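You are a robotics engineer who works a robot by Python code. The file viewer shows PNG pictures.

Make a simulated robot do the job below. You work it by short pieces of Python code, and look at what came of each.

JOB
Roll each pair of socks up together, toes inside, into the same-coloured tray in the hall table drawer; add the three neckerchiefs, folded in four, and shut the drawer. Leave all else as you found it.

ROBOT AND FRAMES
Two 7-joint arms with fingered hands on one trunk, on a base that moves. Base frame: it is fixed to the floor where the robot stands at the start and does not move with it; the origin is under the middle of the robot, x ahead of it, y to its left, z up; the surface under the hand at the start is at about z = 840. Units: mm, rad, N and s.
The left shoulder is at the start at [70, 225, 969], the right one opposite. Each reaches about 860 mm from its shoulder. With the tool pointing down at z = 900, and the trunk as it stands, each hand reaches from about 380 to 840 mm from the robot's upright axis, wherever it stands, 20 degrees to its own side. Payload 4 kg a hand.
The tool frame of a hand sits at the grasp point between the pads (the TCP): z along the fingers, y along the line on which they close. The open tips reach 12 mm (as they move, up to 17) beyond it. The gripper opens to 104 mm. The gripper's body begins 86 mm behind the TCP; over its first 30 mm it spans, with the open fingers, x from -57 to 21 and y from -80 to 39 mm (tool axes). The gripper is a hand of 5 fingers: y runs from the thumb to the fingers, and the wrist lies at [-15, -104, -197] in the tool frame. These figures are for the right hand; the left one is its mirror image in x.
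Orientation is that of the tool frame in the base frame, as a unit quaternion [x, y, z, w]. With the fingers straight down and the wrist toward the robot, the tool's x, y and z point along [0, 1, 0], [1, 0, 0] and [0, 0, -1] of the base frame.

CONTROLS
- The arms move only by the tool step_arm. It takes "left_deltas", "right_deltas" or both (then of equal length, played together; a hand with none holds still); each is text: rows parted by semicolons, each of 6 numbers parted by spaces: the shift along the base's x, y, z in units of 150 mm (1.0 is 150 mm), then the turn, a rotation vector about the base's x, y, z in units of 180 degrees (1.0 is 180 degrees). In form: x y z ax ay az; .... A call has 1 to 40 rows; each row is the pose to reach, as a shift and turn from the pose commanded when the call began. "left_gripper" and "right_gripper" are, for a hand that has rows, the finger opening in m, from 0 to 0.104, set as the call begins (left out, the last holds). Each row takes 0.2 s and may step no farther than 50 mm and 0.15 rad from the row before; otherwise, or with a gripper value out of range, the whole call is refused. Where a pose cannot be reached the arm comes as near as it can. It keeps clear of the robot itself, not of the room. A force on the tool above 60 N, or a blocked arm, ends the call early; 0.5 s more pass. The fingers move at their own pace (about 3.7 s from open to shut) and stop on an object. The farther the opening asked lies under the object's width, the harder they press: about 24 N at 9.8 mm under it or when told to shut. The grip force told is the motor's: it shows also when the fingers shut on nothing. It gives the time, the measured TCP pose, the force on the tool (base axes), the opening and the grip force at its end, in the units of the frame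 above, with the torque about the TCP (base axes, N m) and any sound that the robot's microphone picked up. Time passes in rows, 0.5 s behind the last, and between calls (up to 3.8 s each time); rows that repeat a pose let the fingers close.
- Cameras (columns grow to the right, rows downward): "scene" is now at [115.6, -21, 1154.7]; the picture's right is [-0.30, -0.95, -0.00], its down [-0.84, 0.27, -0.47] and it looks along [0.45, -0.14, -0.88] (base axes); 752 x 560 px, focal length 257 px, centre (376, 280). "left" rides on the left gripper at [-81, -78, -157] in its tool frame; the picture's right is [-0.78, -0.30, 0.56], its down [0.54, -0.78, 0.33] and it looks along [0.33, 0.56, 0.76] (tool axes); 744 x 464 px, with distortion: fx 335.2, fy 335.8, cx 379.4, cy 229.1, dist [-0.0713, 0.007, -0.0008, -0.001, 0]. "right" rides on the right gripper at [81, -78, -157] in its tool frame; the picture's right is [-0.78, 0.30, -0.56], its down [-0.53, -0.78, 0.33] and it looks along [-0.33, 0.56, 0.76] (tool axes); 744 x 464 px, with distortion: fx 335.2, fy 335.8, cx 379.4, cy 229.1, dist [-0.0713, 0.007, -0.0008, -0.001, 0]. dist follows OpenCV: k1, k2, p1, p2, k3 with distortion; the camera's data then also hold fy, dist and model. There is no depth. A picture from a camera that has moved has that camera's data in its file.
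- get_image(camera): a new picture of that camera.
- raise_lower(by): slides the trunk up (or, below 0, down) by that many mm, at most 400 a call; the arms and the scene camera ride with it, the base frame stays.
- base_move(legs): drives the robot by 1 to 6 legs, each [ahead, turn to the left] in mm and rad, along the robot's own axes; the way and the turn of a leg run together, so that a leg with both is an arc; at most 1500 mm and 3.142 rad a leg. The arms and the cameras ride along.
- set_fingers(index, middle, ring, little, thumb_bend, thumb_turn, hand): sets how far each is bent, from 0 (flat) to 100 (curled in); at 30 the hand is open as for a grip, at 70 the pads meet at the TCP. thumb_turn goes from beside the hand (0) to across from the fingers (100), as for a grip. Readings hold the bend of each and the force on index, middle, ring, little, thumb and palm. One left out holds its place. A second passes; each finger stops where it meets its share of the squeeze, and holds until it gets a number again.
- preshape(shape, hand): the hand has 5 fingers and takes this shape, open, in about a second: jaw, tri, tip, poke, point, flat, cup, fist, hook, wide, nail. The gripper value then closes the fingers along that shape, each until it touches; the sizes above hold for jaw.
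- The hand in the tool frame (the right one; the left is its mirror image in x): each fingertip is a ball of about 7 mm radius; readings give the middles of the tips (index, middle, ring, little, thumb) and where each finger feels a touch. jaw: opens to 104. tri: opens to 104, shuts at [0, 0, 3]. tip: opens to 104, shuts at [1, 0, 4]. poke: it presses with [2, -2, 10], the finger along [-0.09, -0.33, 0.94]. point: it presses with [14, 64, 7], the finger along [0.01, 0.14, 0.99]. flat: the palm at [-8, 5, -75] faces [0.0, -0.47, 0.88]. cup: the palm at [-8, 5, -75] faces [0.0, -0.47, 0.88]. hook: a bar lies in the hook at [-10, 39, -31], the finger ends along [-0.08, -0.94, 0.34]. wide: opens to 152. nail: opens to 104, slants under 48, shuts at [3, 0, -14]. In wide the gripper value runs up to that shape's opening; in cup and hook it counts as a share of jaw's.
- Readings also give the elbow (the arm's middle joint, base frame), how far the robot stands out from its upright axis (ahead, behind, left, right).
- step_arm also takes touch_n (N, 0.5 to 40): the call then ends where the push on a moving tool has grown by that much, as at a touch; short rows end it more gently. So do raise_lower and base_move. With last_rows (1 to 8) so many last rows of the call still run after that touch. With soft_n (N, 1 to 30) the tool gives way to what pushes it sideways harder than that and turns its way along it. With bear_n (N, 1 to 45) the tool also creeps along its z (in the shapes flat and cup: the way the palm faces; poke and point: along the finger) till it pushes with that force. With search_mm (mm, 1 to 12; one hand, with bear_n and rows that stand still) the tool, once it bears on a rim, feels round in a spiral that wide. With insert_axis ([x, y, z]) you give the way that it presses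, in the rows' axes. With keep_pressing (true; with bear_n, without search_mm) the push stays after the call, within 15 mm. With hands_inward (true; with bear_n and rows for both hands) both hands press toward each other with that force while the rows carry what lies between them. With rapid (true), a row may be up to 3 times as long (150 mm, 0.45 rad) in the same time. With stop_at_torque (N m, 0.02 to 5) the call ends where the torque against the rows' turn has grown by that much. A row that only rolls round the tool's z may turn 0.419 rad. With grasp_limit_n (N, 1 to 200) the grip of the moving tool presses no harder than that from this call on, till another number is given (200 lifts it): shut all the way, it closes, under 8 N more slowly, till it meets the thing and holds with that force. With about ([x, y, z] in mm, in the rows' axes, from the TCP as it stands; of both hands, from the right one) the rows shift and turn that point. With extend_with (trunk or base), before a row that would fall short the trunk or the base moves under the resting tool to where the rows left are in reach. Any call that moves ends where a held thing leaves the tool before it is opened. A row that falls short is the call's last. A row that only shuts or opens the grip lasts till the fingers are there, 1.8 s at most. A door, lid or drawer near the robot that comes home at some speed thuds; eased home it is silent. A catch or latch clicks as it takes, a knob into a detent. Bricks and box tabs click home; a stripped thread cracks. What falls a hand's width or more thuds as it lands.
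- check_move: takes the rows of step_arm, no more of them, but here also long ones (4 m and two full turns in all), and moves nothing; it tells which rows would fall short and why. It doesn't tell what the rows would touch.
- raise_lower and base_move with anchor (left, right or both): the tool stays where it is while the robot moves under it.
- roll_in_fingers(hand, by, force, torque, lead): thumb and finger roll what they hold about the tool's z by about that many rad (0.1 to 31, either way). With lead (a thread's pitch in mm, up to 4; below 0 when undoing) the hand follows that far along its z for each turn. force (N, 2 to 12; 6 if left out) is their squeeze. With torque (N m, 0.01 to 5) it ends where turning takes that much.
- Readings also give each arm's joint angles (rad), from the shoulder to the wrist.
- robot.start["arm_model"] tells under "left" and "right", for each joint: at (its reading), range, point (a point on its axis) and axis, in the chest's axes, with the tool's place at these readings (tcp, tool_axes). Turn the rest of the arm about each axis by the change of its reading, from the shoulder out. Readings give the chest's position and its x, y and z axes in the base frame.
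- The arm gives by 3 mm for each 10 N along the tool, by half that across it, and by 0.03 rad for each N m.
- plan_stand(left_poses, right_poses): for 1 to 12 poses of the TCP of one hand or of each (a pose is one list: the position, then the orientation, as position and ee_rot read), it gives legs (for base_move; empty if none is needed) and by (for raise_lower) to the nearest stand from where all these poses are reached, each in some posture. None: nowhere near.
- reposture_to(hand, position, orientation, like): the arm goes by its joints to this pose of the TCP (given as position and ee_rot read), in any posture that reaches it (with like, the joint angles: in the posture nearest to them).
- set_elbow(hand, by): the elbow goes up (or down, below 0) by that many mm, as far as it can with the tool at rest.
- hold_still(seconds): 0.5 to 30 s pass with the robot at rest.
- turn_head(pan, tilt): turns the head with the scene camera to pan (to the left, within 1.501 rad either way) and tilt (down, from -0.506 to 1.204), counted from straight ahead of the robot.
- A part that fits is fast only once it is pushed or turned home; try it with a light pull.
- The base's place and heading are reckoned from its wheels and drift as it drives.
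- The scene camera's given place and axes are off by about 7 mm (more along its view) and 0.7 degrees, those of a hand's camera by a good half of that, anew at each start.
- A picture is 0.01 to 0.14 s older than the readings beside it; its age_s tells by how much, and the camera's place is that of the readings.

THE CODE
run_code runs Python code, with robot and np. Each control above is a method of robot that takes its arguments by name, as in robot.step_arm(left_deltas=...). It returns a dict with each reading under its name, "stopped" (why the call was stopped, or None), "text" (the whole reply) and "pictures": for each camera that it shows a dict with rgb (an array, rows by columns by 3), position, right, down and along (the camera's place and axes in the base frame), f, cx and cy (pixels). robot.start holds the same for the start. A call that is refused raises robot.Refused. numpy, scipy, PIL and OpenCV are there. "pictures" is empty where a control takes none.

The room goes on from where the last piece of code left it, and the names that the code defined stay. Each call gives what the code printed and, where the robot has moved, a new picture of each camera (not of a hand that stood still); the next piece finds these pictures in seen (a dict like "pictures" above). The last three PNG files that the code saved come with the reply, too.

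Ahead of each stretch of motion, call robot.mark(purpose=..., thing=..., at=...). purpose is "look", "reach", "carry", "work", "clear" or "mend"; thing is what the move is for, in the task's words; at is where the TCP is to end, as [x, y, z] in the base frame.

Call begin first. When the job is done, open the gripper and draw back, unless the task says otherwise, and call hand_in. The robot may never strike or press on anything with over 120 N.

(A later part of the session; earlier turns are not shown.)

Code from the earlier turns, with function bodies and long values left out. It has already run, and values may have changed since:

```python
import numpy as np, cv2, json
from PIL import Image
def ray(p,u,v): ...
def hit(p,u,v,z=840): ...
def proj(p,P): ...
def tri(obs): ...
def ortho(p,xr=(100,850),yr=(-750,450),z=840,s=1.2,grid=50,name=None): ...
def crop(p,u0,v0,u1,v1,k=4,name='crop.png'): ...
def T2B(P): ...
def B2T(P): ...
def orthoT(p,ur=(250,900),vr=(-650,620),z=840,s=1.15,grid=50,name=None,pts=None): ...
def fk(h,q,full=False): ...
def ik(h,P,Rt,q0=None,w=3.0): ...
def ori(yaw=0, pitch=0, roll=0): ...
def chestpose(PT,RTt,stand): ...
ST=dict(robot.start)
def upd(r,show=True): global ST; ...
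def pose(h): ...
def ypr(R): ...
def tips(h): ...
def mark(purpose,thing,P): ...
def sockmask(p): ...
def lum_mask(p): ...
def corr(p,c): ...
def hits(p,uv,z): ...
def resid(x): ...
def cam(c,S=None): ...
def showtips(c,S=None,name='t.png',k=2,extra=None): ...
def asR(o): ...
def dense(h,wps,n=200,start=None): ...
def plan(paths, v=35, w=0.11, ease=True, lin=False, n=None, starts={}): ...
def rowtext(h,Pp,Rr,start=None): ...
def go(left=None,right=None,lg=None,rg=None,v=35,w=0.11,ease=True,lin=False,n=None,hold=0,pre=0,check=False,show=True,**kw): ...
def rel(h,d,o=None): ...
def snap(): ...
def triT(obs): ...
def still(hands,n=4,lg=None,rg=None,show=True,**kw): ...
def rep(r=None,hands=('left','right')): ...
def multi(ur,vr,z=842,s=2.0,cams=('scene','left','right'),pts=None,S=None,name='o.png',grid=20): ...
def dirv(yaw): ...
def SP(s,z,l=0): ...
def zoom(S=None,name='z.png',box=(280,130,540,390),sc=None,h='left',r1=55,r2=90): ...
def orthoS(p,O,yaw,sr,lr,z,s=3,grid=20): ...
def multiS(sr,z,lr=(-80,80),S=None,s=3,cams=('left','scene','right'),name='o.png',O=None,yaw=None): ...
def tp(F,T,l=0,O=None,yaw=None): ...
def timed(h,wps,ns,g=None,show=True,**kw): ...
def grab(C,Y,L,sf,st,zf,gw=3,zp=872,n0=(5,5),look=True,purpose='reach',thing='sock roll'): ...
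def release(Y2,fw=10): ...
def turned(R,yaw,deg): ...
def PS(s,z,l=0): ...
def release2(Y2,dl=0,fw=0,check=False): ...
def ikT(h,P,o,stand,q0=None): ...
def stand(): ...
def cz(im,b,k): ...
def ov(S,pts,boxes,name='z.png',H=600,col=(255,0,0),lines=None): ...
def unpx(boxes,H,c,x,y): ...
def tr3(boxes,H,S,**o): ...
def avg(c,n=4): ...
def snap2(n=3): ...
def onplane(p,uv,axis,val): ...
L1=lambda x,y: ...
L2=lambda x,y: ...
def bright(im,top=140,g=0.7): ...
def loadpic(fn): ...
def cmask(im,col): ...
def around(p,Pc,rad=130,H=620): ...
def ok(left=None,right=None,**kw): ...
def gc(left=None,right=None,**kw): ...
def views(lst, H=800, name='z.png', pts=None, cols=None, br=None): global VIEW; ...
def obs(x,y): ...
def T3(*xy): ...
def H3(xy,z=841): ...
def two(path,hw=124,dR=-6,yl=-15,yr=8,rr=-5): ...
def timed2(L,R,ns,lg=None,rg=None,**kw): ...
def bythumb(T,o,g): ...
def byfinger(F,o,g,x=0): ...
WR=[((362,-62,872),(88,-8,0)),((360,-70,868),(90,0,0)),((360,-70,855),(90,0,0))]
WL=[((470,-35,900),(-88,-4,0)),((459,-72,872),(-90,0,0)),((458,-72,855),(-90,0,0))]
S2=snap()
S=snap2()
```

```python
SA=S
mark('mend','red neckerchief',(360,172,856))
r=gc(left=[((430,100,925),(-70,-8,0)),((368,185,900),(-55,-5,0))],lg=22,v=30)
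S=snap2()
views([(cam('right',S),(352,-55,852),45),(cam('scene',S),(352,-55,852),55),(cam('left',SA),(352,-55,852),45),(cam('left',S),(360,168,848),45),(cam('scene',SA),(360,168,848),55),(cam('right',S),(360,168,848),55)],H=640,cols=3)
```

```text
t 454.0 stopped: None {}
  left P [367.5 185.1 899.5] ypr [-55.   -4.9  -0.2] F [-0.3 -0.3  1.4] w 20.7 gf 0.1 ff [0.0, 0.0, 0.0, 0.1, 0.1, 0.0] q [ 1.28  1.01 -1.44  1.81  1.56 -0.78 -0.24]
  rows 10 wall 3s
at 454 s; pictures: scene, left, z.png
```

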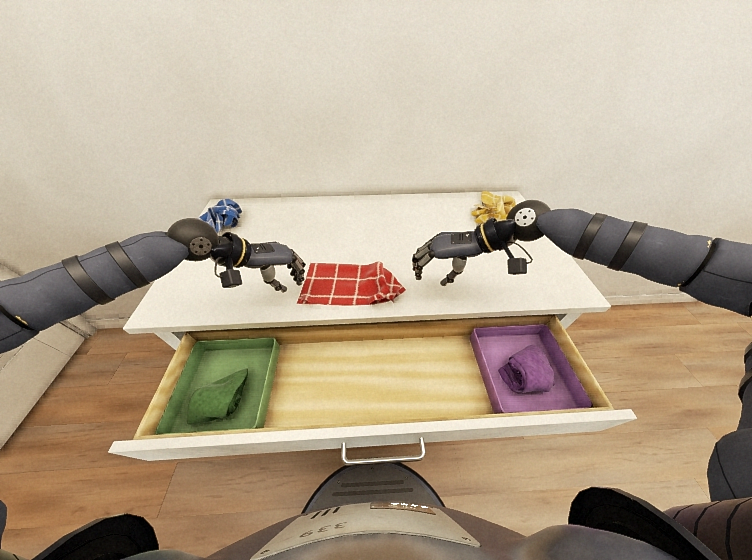

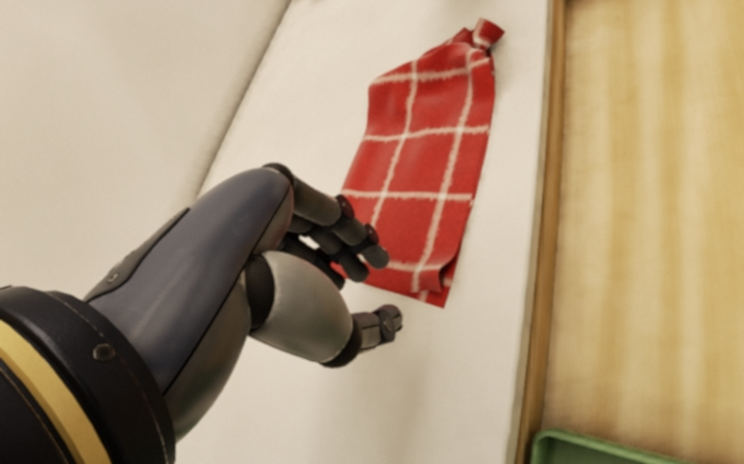

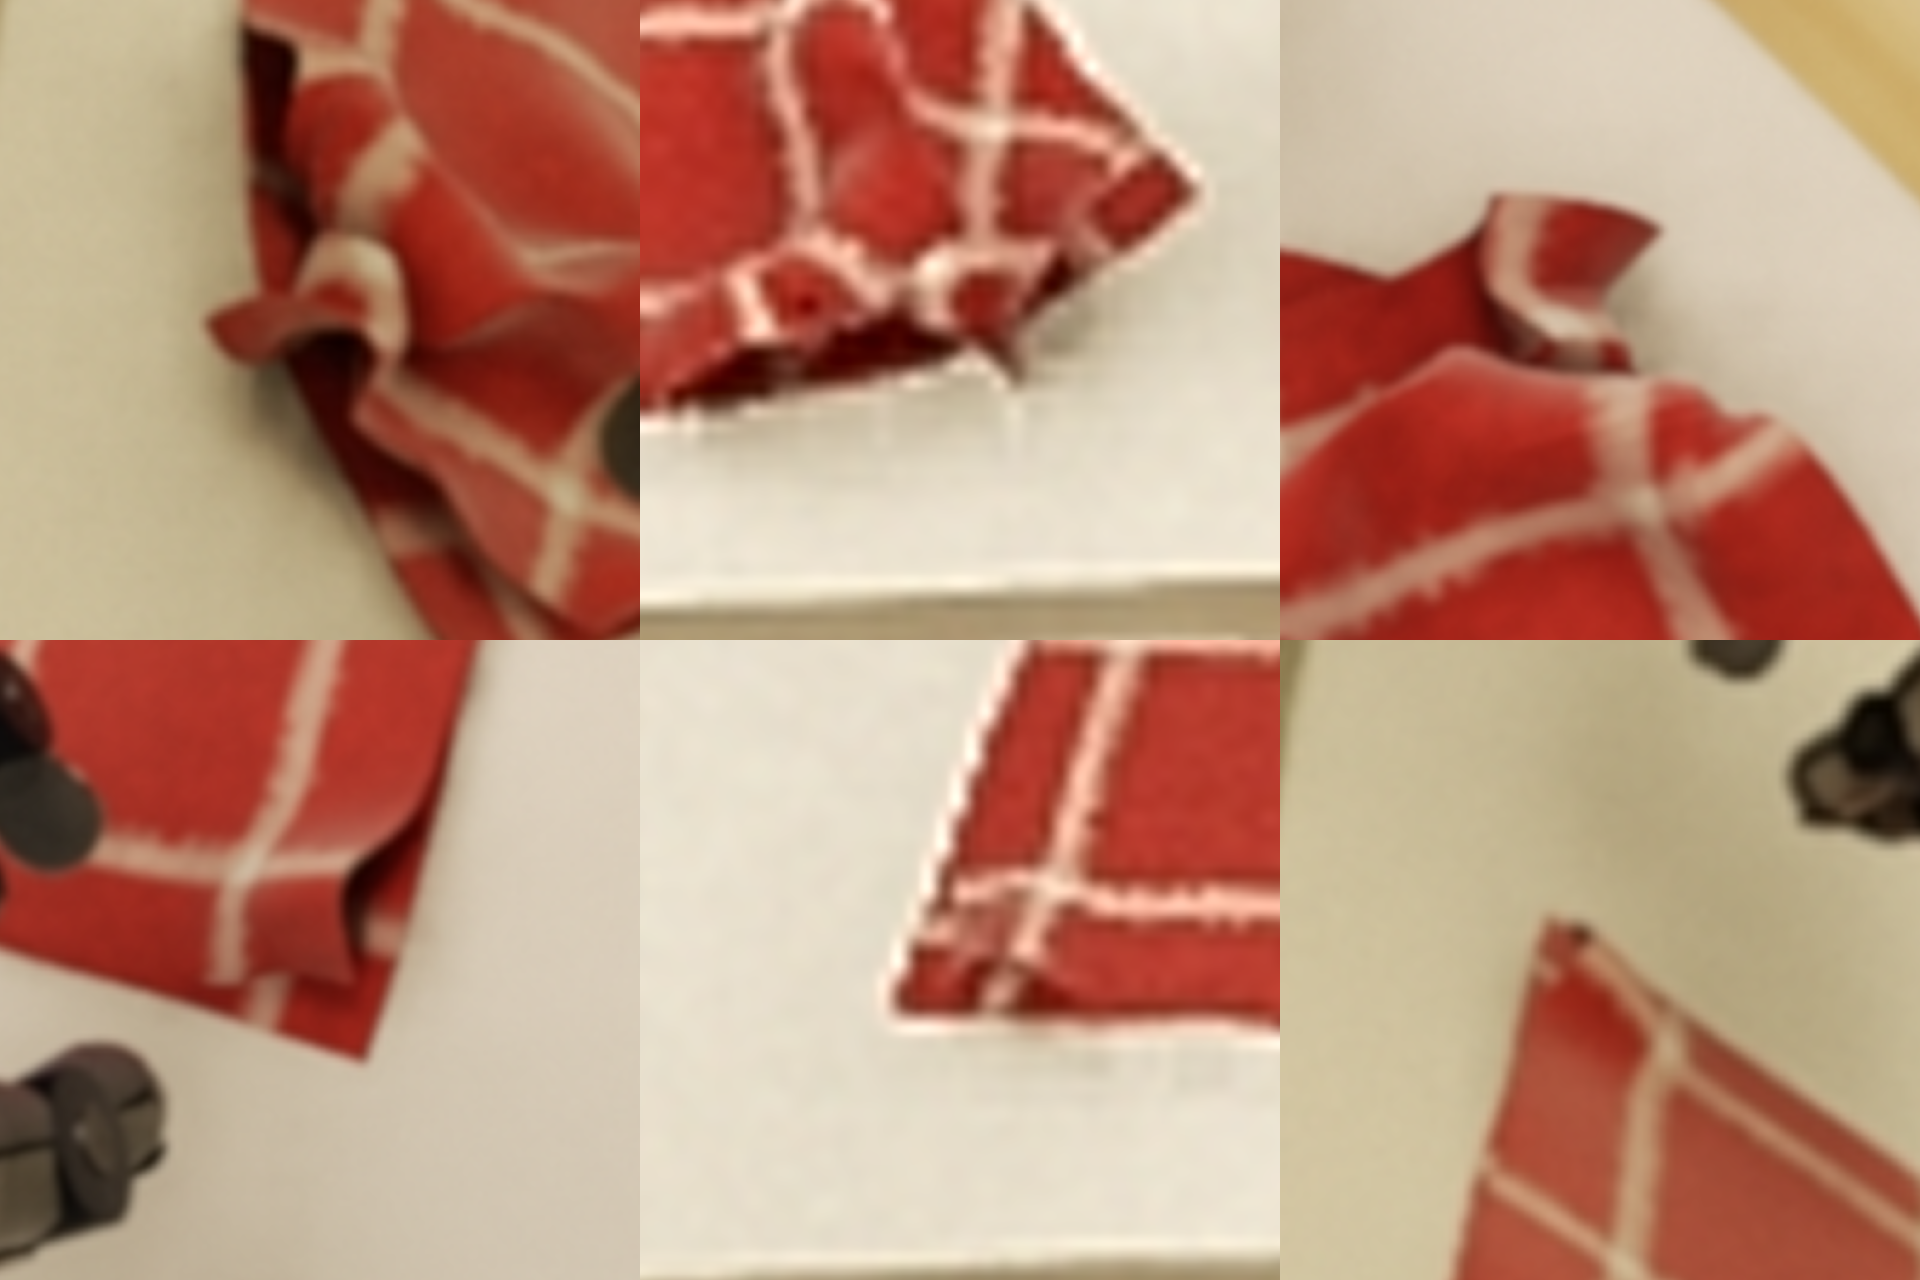

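```python
for k,v in {'R tip':((208,322),(1020,385),(1660,228)),'R r1 edge':((365,335),(1048,248),(1522,198)),'R cross':((350,250),(935,265),(1560,325)),'L arch':((345,880),(1015,958),(1580,927)),'L cross':((243,868),(1045,888),(1668,1050))}.items(): print(k,T3(*v))
for xy in ((352,982),(367,1062),(228,980),(420,795)): print(xy,H3(xy,843),H3(xy,850))
```

```text
R tip (array([336.7, -63.6, 852.6]), array([2. , 0.6, 1.5]))
R r1 edge (array([352.4, -68.7, 868.6]), array([2.3, 1.4, 1.2]))
R cross (array([355.2, -50.1, 861.7]), array([4.3, 1.2, 3.3]))
L arch (array([352.6, 157.4, 856.9]), array([1.6, 1.7, 1.7]))
L cross (array([375.6, 155.5, 847.4]), array([0.6, 0.2, 0.7]))
(352, 982) [357.1 169.5 843. ] [353.3 171.  850. ]
(367, 1062) [352.4 180.4 843. ] [348.8 181.5 850. ]
(228, 980) [377.4 171.5 843. ] [373.  172.9 850. ]
(420, 795) [352. 141. 843.] [348.4 143.5 850. ]
at 454 s; pictures: none, as the robot has not moved
```

```python
for y in (-50,-30):
    WR=[((345,-120,915),(30,-8,0)),((345,-72,895),(y+15,-4,0)),((345,-63,885),(y,0,0)),((345,-63,860),(y,0,0))]
    WL=[((364,175,895),(-65,-3,0)),((360,165,885),(-75,0,0)),((358,160,875),(-80,0,0)),((357,159,854.5),(-80,0,0))]
    print(y,ok(left=WL,right=WR))
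    q=np.array(ST['right_joint angles'])
    for P_,o_ in WR:
        q,e,er,p_=ikT('right',P_,o_,stand(),q);print(q.round(2),round(e,1))
```

```text
-50 True
[ 1.13  0.92 -1.29  2.11  0.81 -1.01  0.74] 0.0
[ 1.72  0.3  -1.99  1.89  1.01 -1.61  2.27] 0.0
[ 1.73  0.21 -2.02  1.74  1.22 -1.62  2.43] 0.0
[ 1.66  0.21 -2.01  1.72  1.15 -1.63  2.44] 0.0
-30 True
[ 1.13  0.92 -1.29  2.11  0.81 -1.01  0.74] 0.0
[ 1.58  0.48 -1.84  2.    0.77 -1.53  1.9 ] 0.0
[ 1.66  0.34 -1.93  1.88  0.98 -1.56  2.14] 0.0
[ 1.58  0.34 -1.92  1.85  0.91 -1.56  2.14] 0.0
at 454 s; pictures: scene
```

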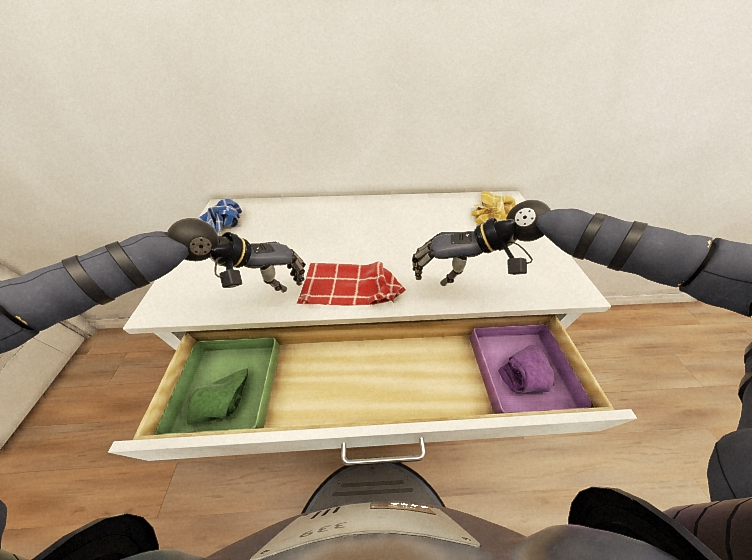

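```python
WR=[((345,-120,915),(25,-8,0)),((344,-72,895),(-42,-4,0)),((344,-63,884),(-60,0,0)),((344,-63,860),(-60,0,0))]
WL=[((364,175,895),(-65,-3,0)),((360,165,885),(-75,0,0)),((358,160,875),(-80,0,0)),((357,159,854.5),(-80,0,0))]
mark('mend','red neckerchief',WR[-1][0])
r=gc(left=WL,right=WR,rg=24,w=0.13,v=20)
S=snap()
r=still(['left','right'],n=5,lg=0,rg=0)
r=gc(left=[((362,162,875),(-78,0,0)),((380,165,905),(-70,-4,0))],right=[((350,-66,882),(-56,0,0)),((372,-72,908),(-42,-4,0))],v=14)
S2=snap()
views([(cam('left',S),(357,160,850),50),(cam('right',S),(345,-62,856),50),(cam('scene',S),(380,50,850),170),(cam('left',S2),(375,160,890),70),(cam('right',S2),(368,-68,895),70),(cam('scene',S2),(390,50,870),170)],H=640,cols=3)
```

```text
t 458.6 stopped: None {}
  left P [357.7 158.6 854.5] ypr [-79.9  -0.1   0.1] F [-1.2  0.4  1.5] w 20.7 gf 0.0 ff [0.0, 0.1, 0.0, 0.0, 0.0, 0.1] q [ 1.22  0.84 -1.42  1.61  1.78 -0.96 -0.79]
  right P [344.1 -62.7 860. ] ypr [-60.2   0.1  -0.1] F [-1.1  1.8 -1.9] w 22.6 gf 0.0 ff [0.0, 0.0, 0.0, 0.0, 0.1, 0.1] q [ 1.51  0.22 -1.83  1.64  1.1  -1.83  2.49]
  rows 21 wall 8s
t 460.9 stopped: None {'left_mean force': [-1.26, 0.69, 1.89], 'right_mean force': [-0.81, 2.16, -1.57]}
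  left P [357.7 159.  854.4] ypr [-79.9  -0.1   0.2] F [-1.5  0.4  1.6] w 0.0 gf 23.8 ff [0.1, 0.1, 0.1, 0.0, 0.0, 0.0] q [ 1.22  0.84 -1.42  1.61  1.78 -0.96 -0.79]
  right P [343.9 -62.9 860.1] ypr [-60.2   0.1  -0.1] F [-1.2  1.9 -1.4] w 0.0 gf 23.9 ff [0.0, 0.0, 0.0, 0.0, 0.1, 0.1] q [ 1.51  0.22 -1.83  1.64  1.1  -1.83  2.49]
  wall 20s
t 462.7 stopped: None {}
  left P [380.4 165.2 905.2] ypr [-70.2  -4.   -0.1] F [-0.4 -0.6  1.1] w 0.0 gf 2.8 ff [0.0, 0.0, 0.0, 0.0, 0.0, 0.0] q [ 1.29  0.89 -1.4   1.64  1.79 -0.92 -0.63]
  right P [371.6 -72.4 907.7] ypr [-42.  -4.   0.] F [-2.1 -0.4  0.2] w 0.0 gf 24.2 ff [0.0, 0.0, 0.0, 0.0, 0.0, 0.1] q [ 1.62  0.3  -1.85  1.75  1.   -1.73  2.21]
  rows 6 wall 19s
at 463 s; pictures: scene, right, left, z.png
```

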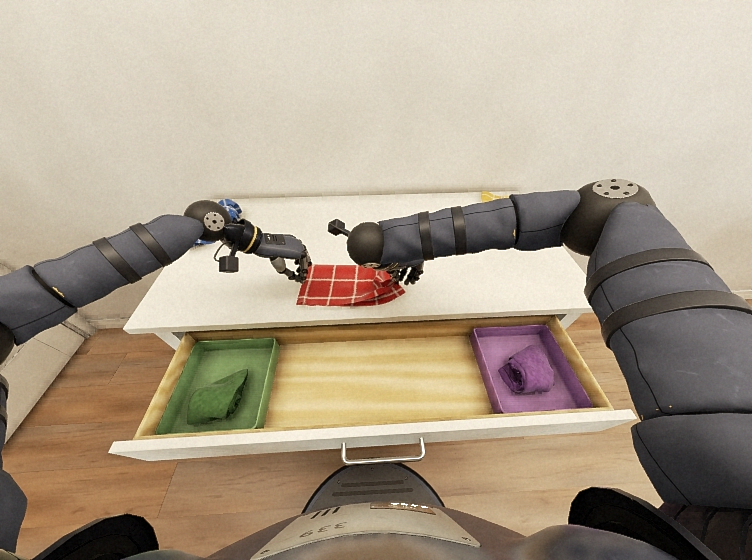

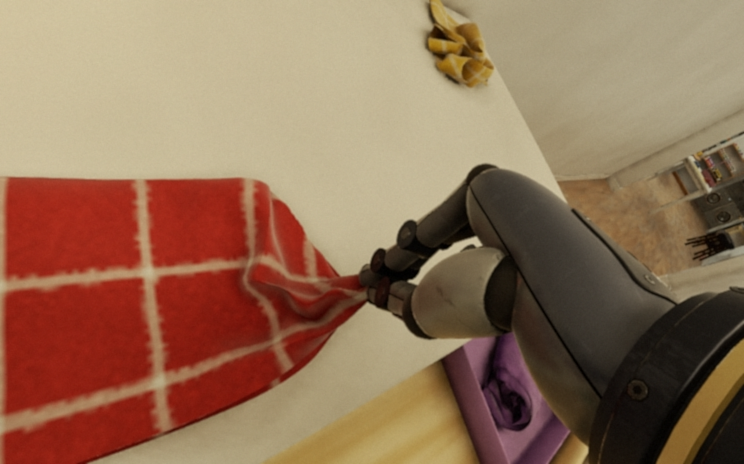

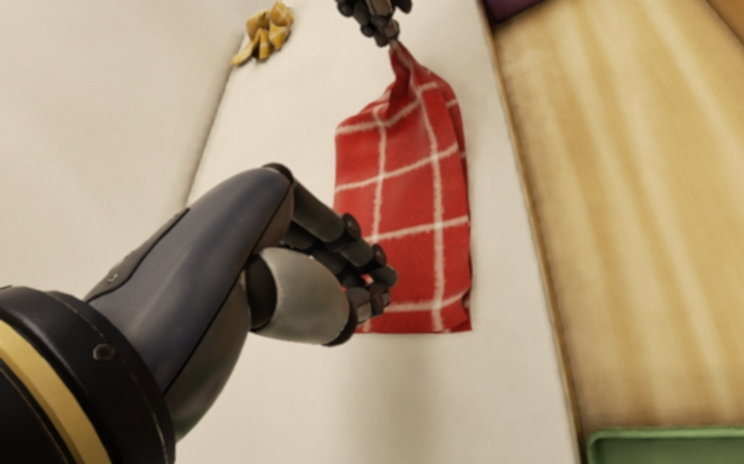

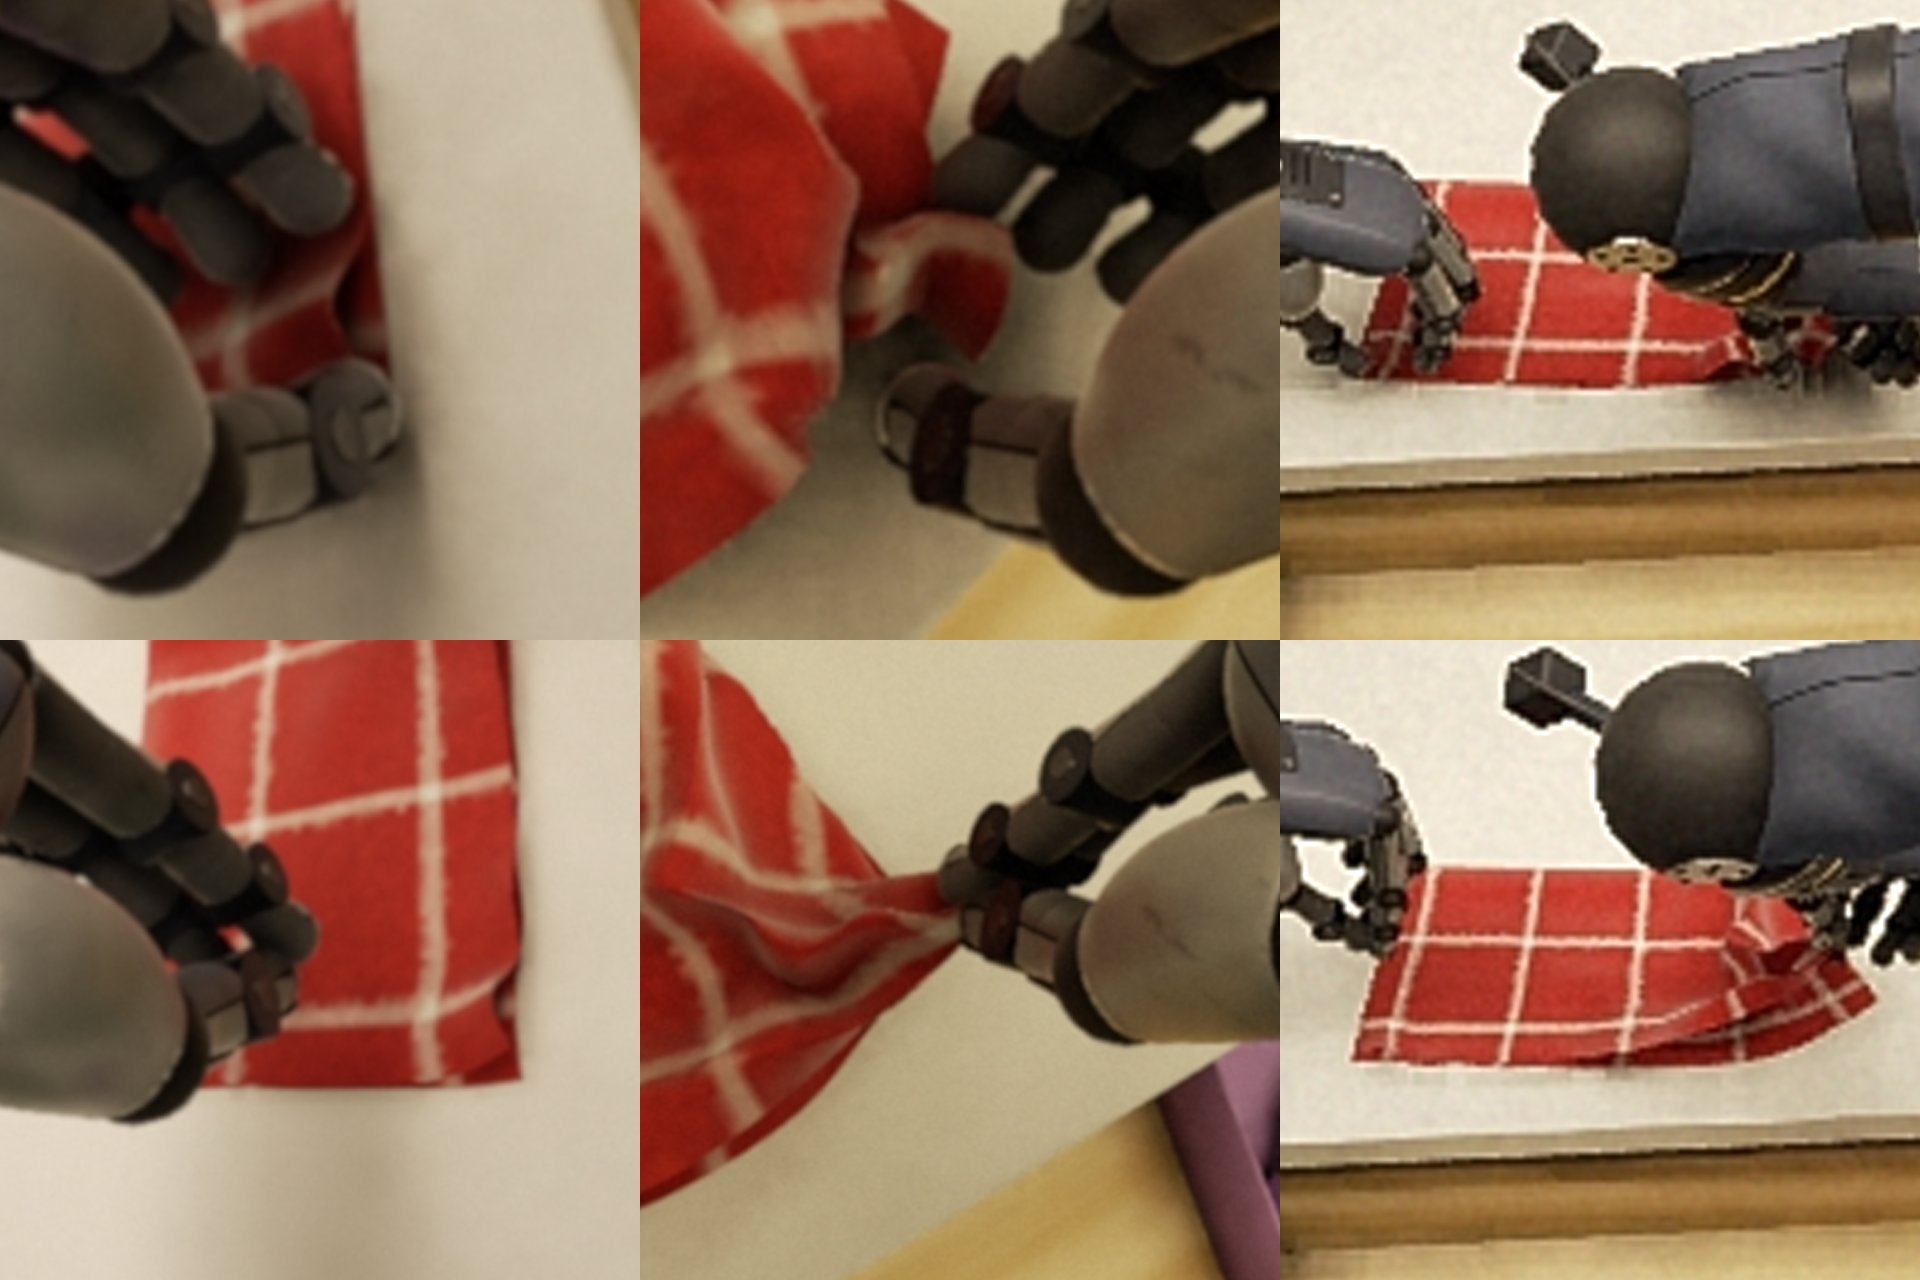

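```python
WR=[((410,-75,1000),(-25,-20,0)),((455,-60,1150),(-8,-42,0)),((480,-30,1265),(3,-58,0))]
WL=[((385,200,940),(-45,-6,-15)),((395,200,985),(-12,-6,-50)),((400,150,1000),(15,-2,-80))]
mark('mend','red neckerchief',WR[-1][0])
r=gc(left=WL,right=WR,lg=30,v=26,w=0.12)
r=upd(robot.hold_still(seconds=1.5),False)
S=snap()
views([(cam('scene',S),(480,-10,1010),170),(cam('left',S),(480,-10,1010),170)],H=900)
```

```text
t 467.0 stopped: None {}
  left P [399.6 149.8 999.9] ypr [ 14.9  -1.9 -80.1] F [-2.9  0.6  0.9] w 31.6 gf 0.0 ff [0.0, 0.0, 0.1, 0.1, 0.0, 0.0] q [ 0.99  1.14 -1.36  1.96  2.33  0.19  0.37]
  right P [ 480.8  -30.4 1265.3] ypr [  3.  -58.2  -0.1] F [-2.4  0.6 -1.9] w 0.0 gf 24.3 ff [0.0, 0.1, 0.0, 0.0, 0.1, 0.0] q [ 2.14  0.45 -1.89  1.86  0.33 -1.26  1.79]
  rows 18 wall 33s
at 469 s; pictures: scene, right, left, z.png
```

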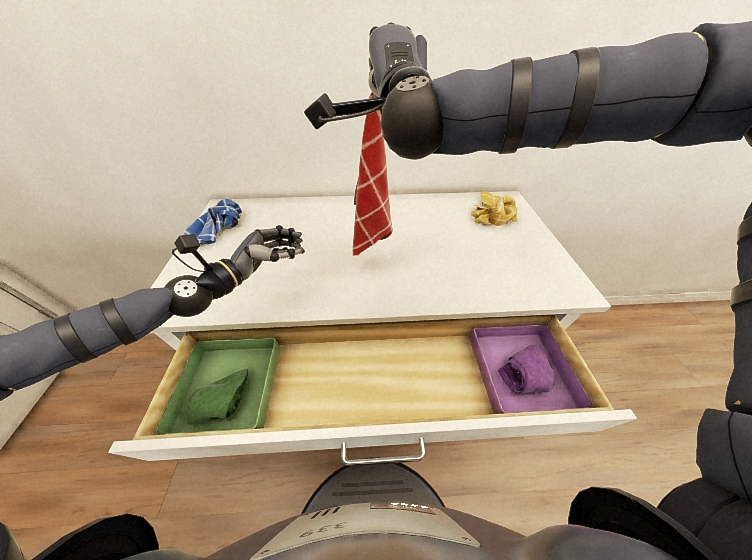

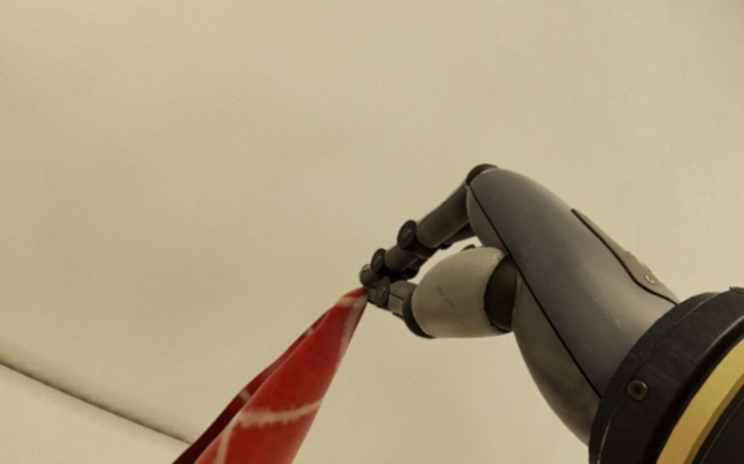

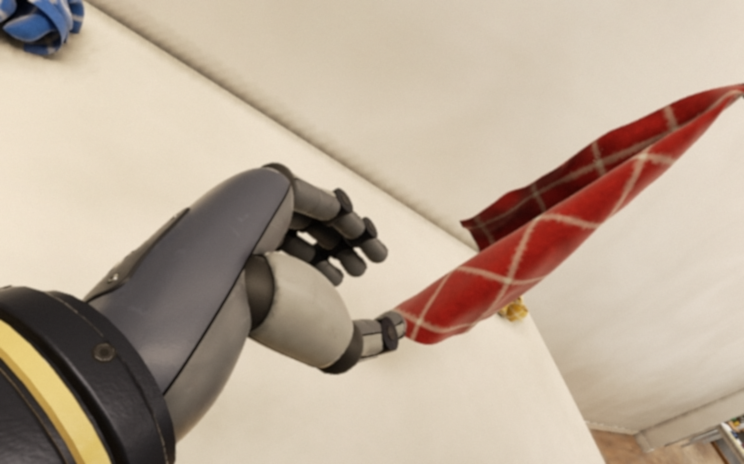

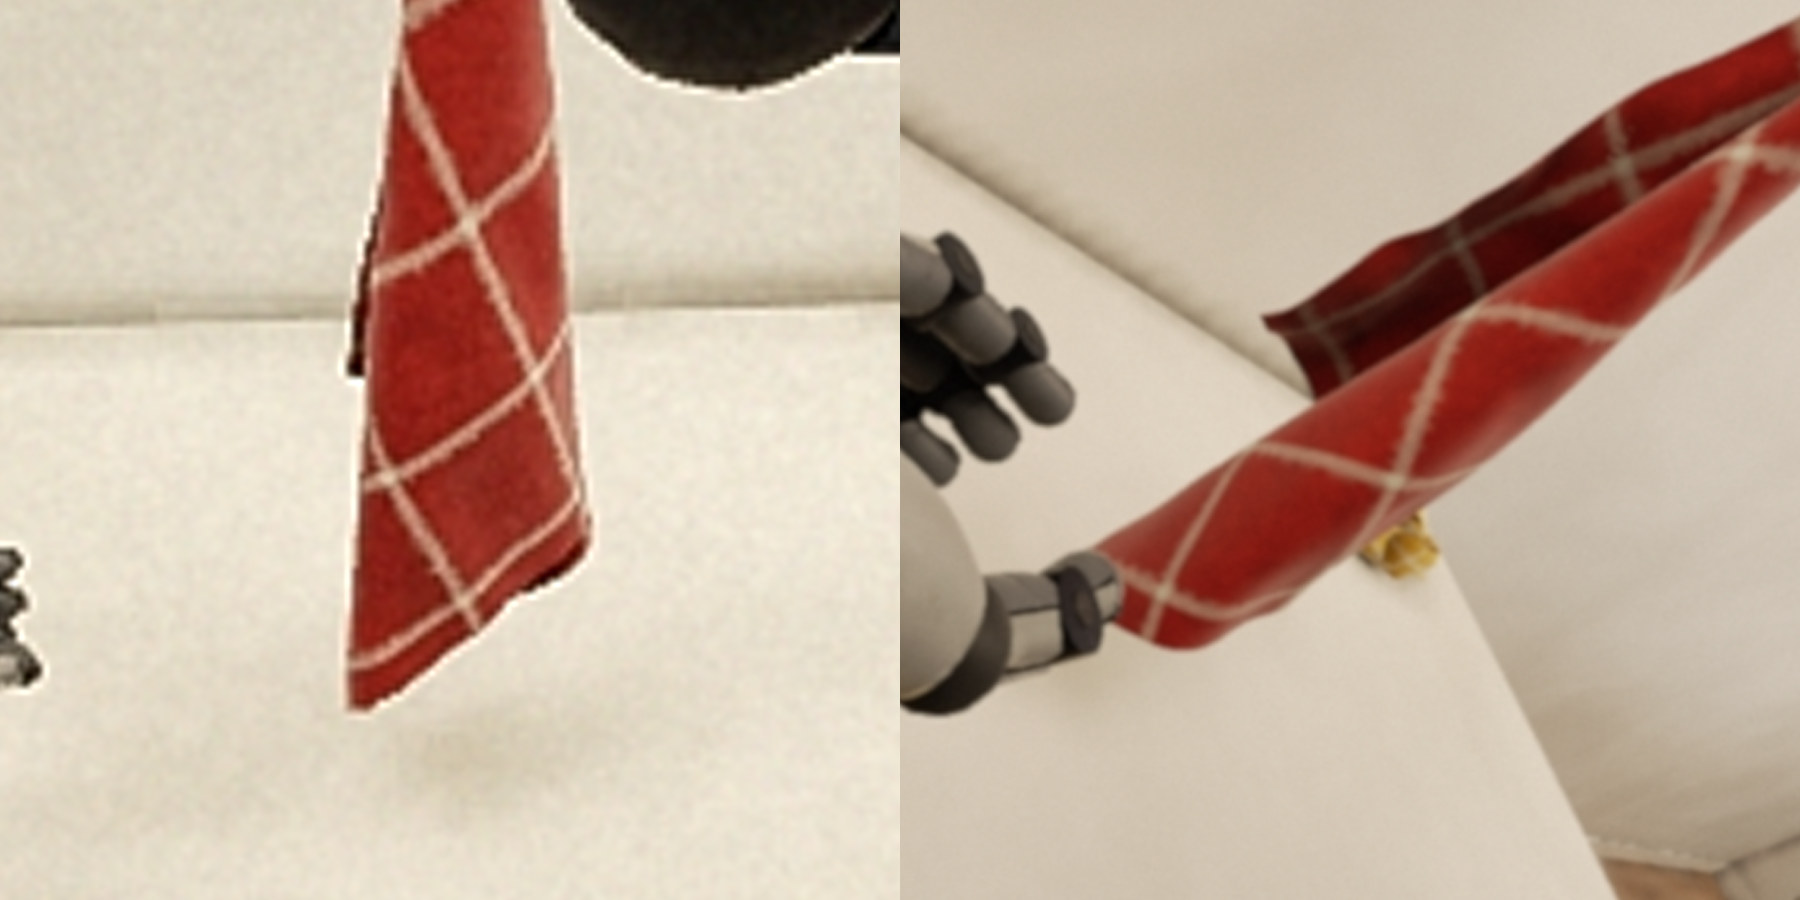

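```python
S=snap()
views([(cam('scene',S),(540,30,1030),90),(cam('left',S),(540,30,1030),90)],H=900,br=200)
S1=S
```

```text
at 471 s; pictures: z.png
```

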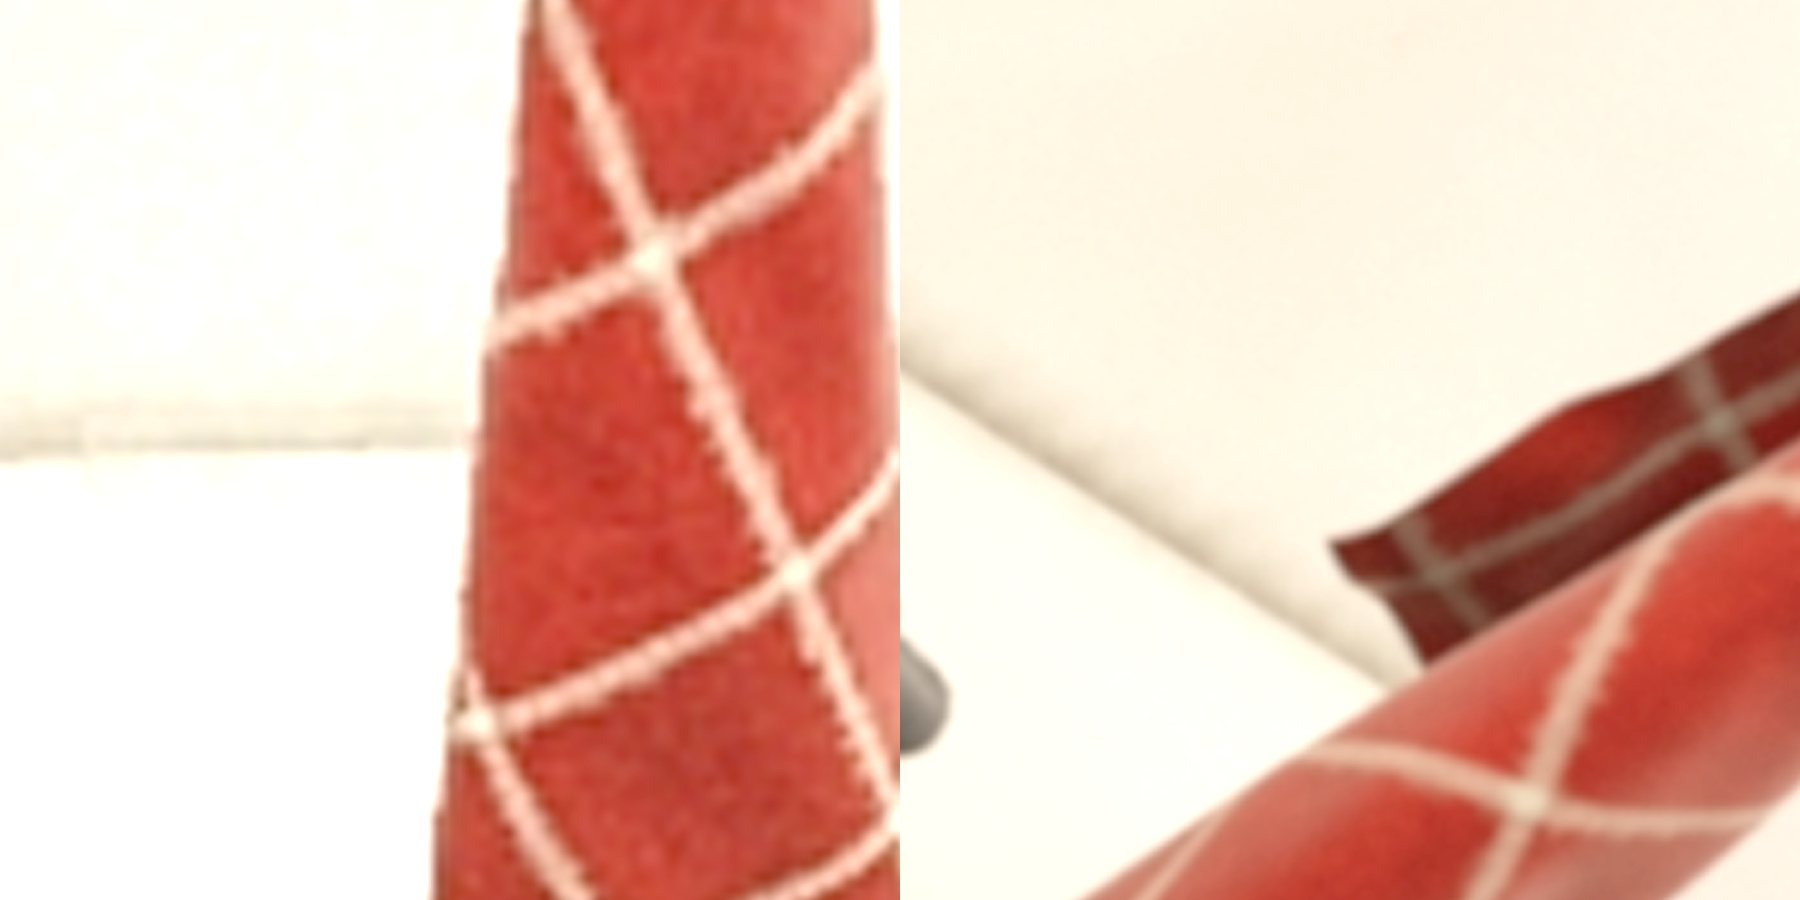

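```python
def onsphere(o_,Cn,rad):
    o,d=ray(*o_);o=B2T(o);d=B2T(d);b=d@(o-Cn);c=(o-Cn)@(o-Cn)-rad**2;D=b*b-c
    return [(o+d*t).round(1) for t in (-b-np.sqrt(max(D,0)),-b+np.sqrt(max(D,0)))]
Pr=pose('right')[0]
for rad in (265,275,285): print(rad,onsphere(obs(1328,542),Pr,rad))
print(T3((652,262),(1770,490)),T3((795,578),(1600,815)), T3((478,720),(1290,755)))
o_=obs(1328,542);print([onplane(o_[0],o_[1:],1,v_) for v_ in (60,40,20,0)])
sc=cam('scene',S);print([onplane(sc,(354.5,203),0,u_) for u_ in (500,530,560,590)])
```

```text
265 [array([ 431.7,  119.8, 1051.4]), array([ 542.7,   11.2, 1010.4])]
275 [array([ 411.9,  139.1, 1058.7]), array([ 562.5,   -8.1, 1003.2])]
285 [array([ 395.9,  154.8, 1064.7]), array([578.5, -23.8, 997.2])]
(array([ 503.3,  -10.9, 1086.2]), array([1.6, 1.6])) (array([ 486.4,  -37.1, 1025.5]), array([6.8, 6.8])) (array([492.3,  25.5, 994.2]), array([4.2, 4.2]))
[array([ 492.8,   60. , 1028.9]), array([ 513.3,   40. , 1021.3]), array([ 533.8,   20. , 1013.8]), array([ 554.2,    0. , 1006.2])]
[array([ 500. ,   23.6, 1033.5]), array([ 530. ,   24.9, 1014.6]), array([560. ,  26.3, 995.8]), array([590. ,  27.6, 977. ])]
at 471 s; pictures: none, as the robot has not moved
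```

```python
mark('mend','red neckerchief',(545,-5,1025))
r=gc(left=[((490,125,1015),(8,-2,-82)),((543,62,1024),(5,0,-85))],v=25)
S=snap()
views([(cam('scene',S),(540,20,1020),90),(cam('left',S),(540,20,1020),70)],H=900,br=220)
```

```text
t 473.7 stopped: None {}
  left P [ 542.9   61.2 1024.2] ypr [  5.1  -0.  -84.9] F [-3.2 -0.4  1.7] w 31.6 gf 0.0 ff [0.0, 0.1, 0.1, 0.0, 0.0, 0.1] q [ 1.02  0.57 -1.04  1.25  2.3  -0.31  0.29]
  rows 9 wall 10s
at 474 s; pictures: scene, left, z.png
```

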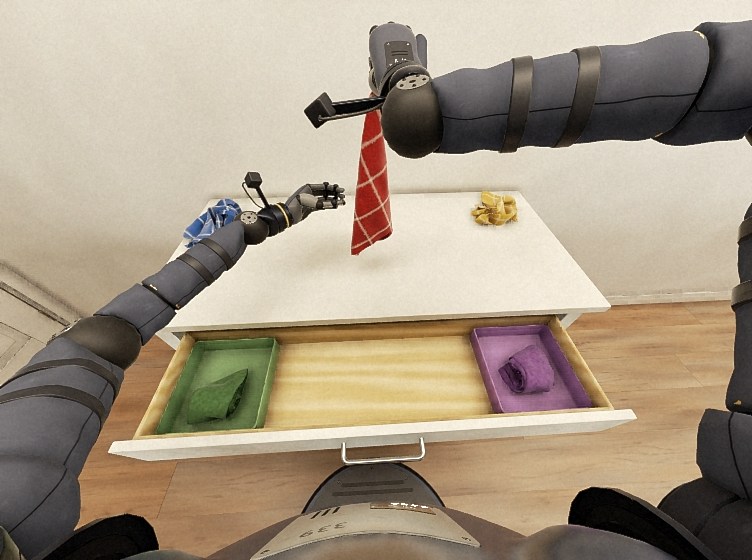

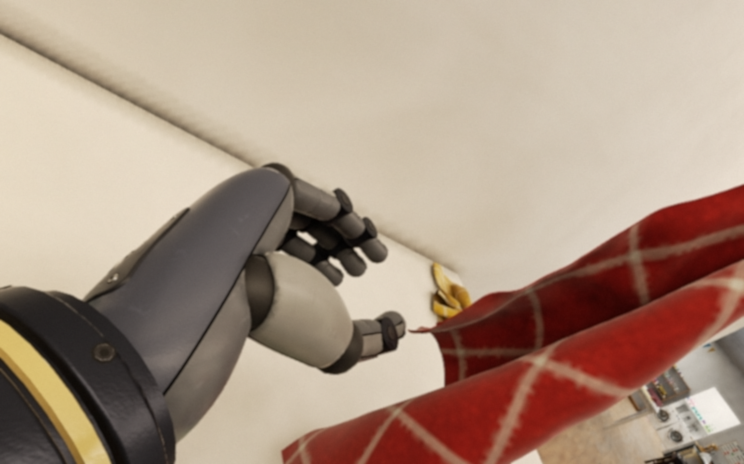

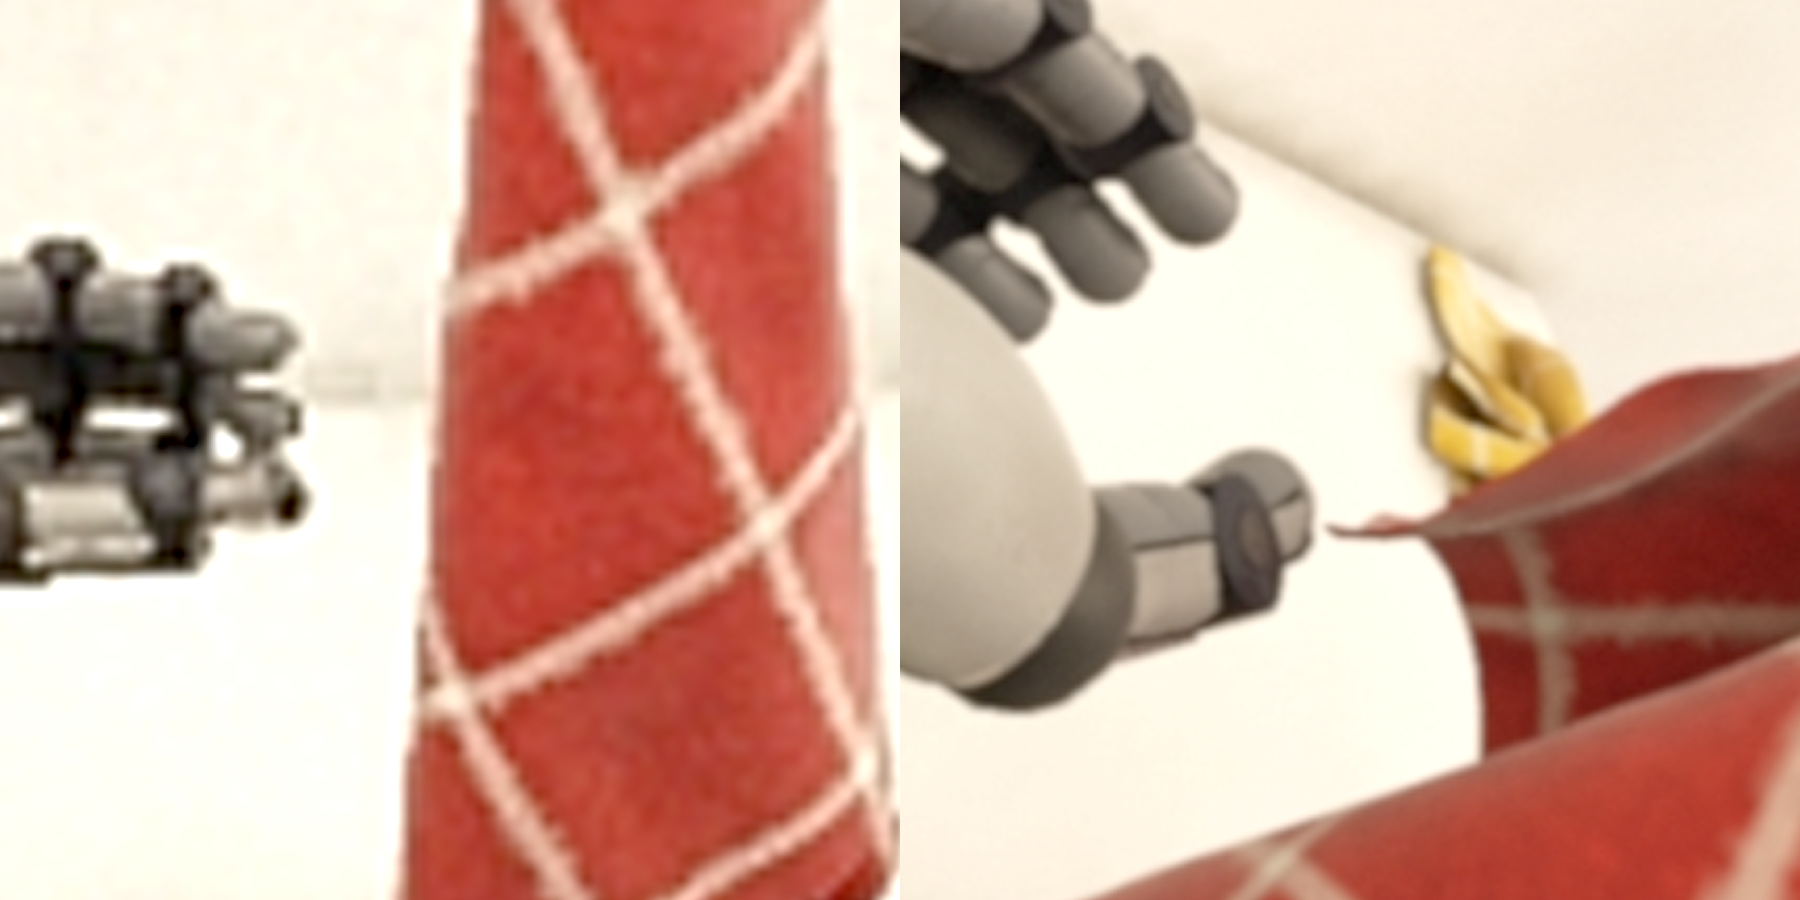

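```python
views([(cam('left',S1),(540,30,1030),90),(cam('left',S),(540,20,1020),90)],H=900,br=200)
Image.fromarray(S['left']['rgb']).save('r.png')
```

```text
at 474 s; pictures: z.png, r.png
```

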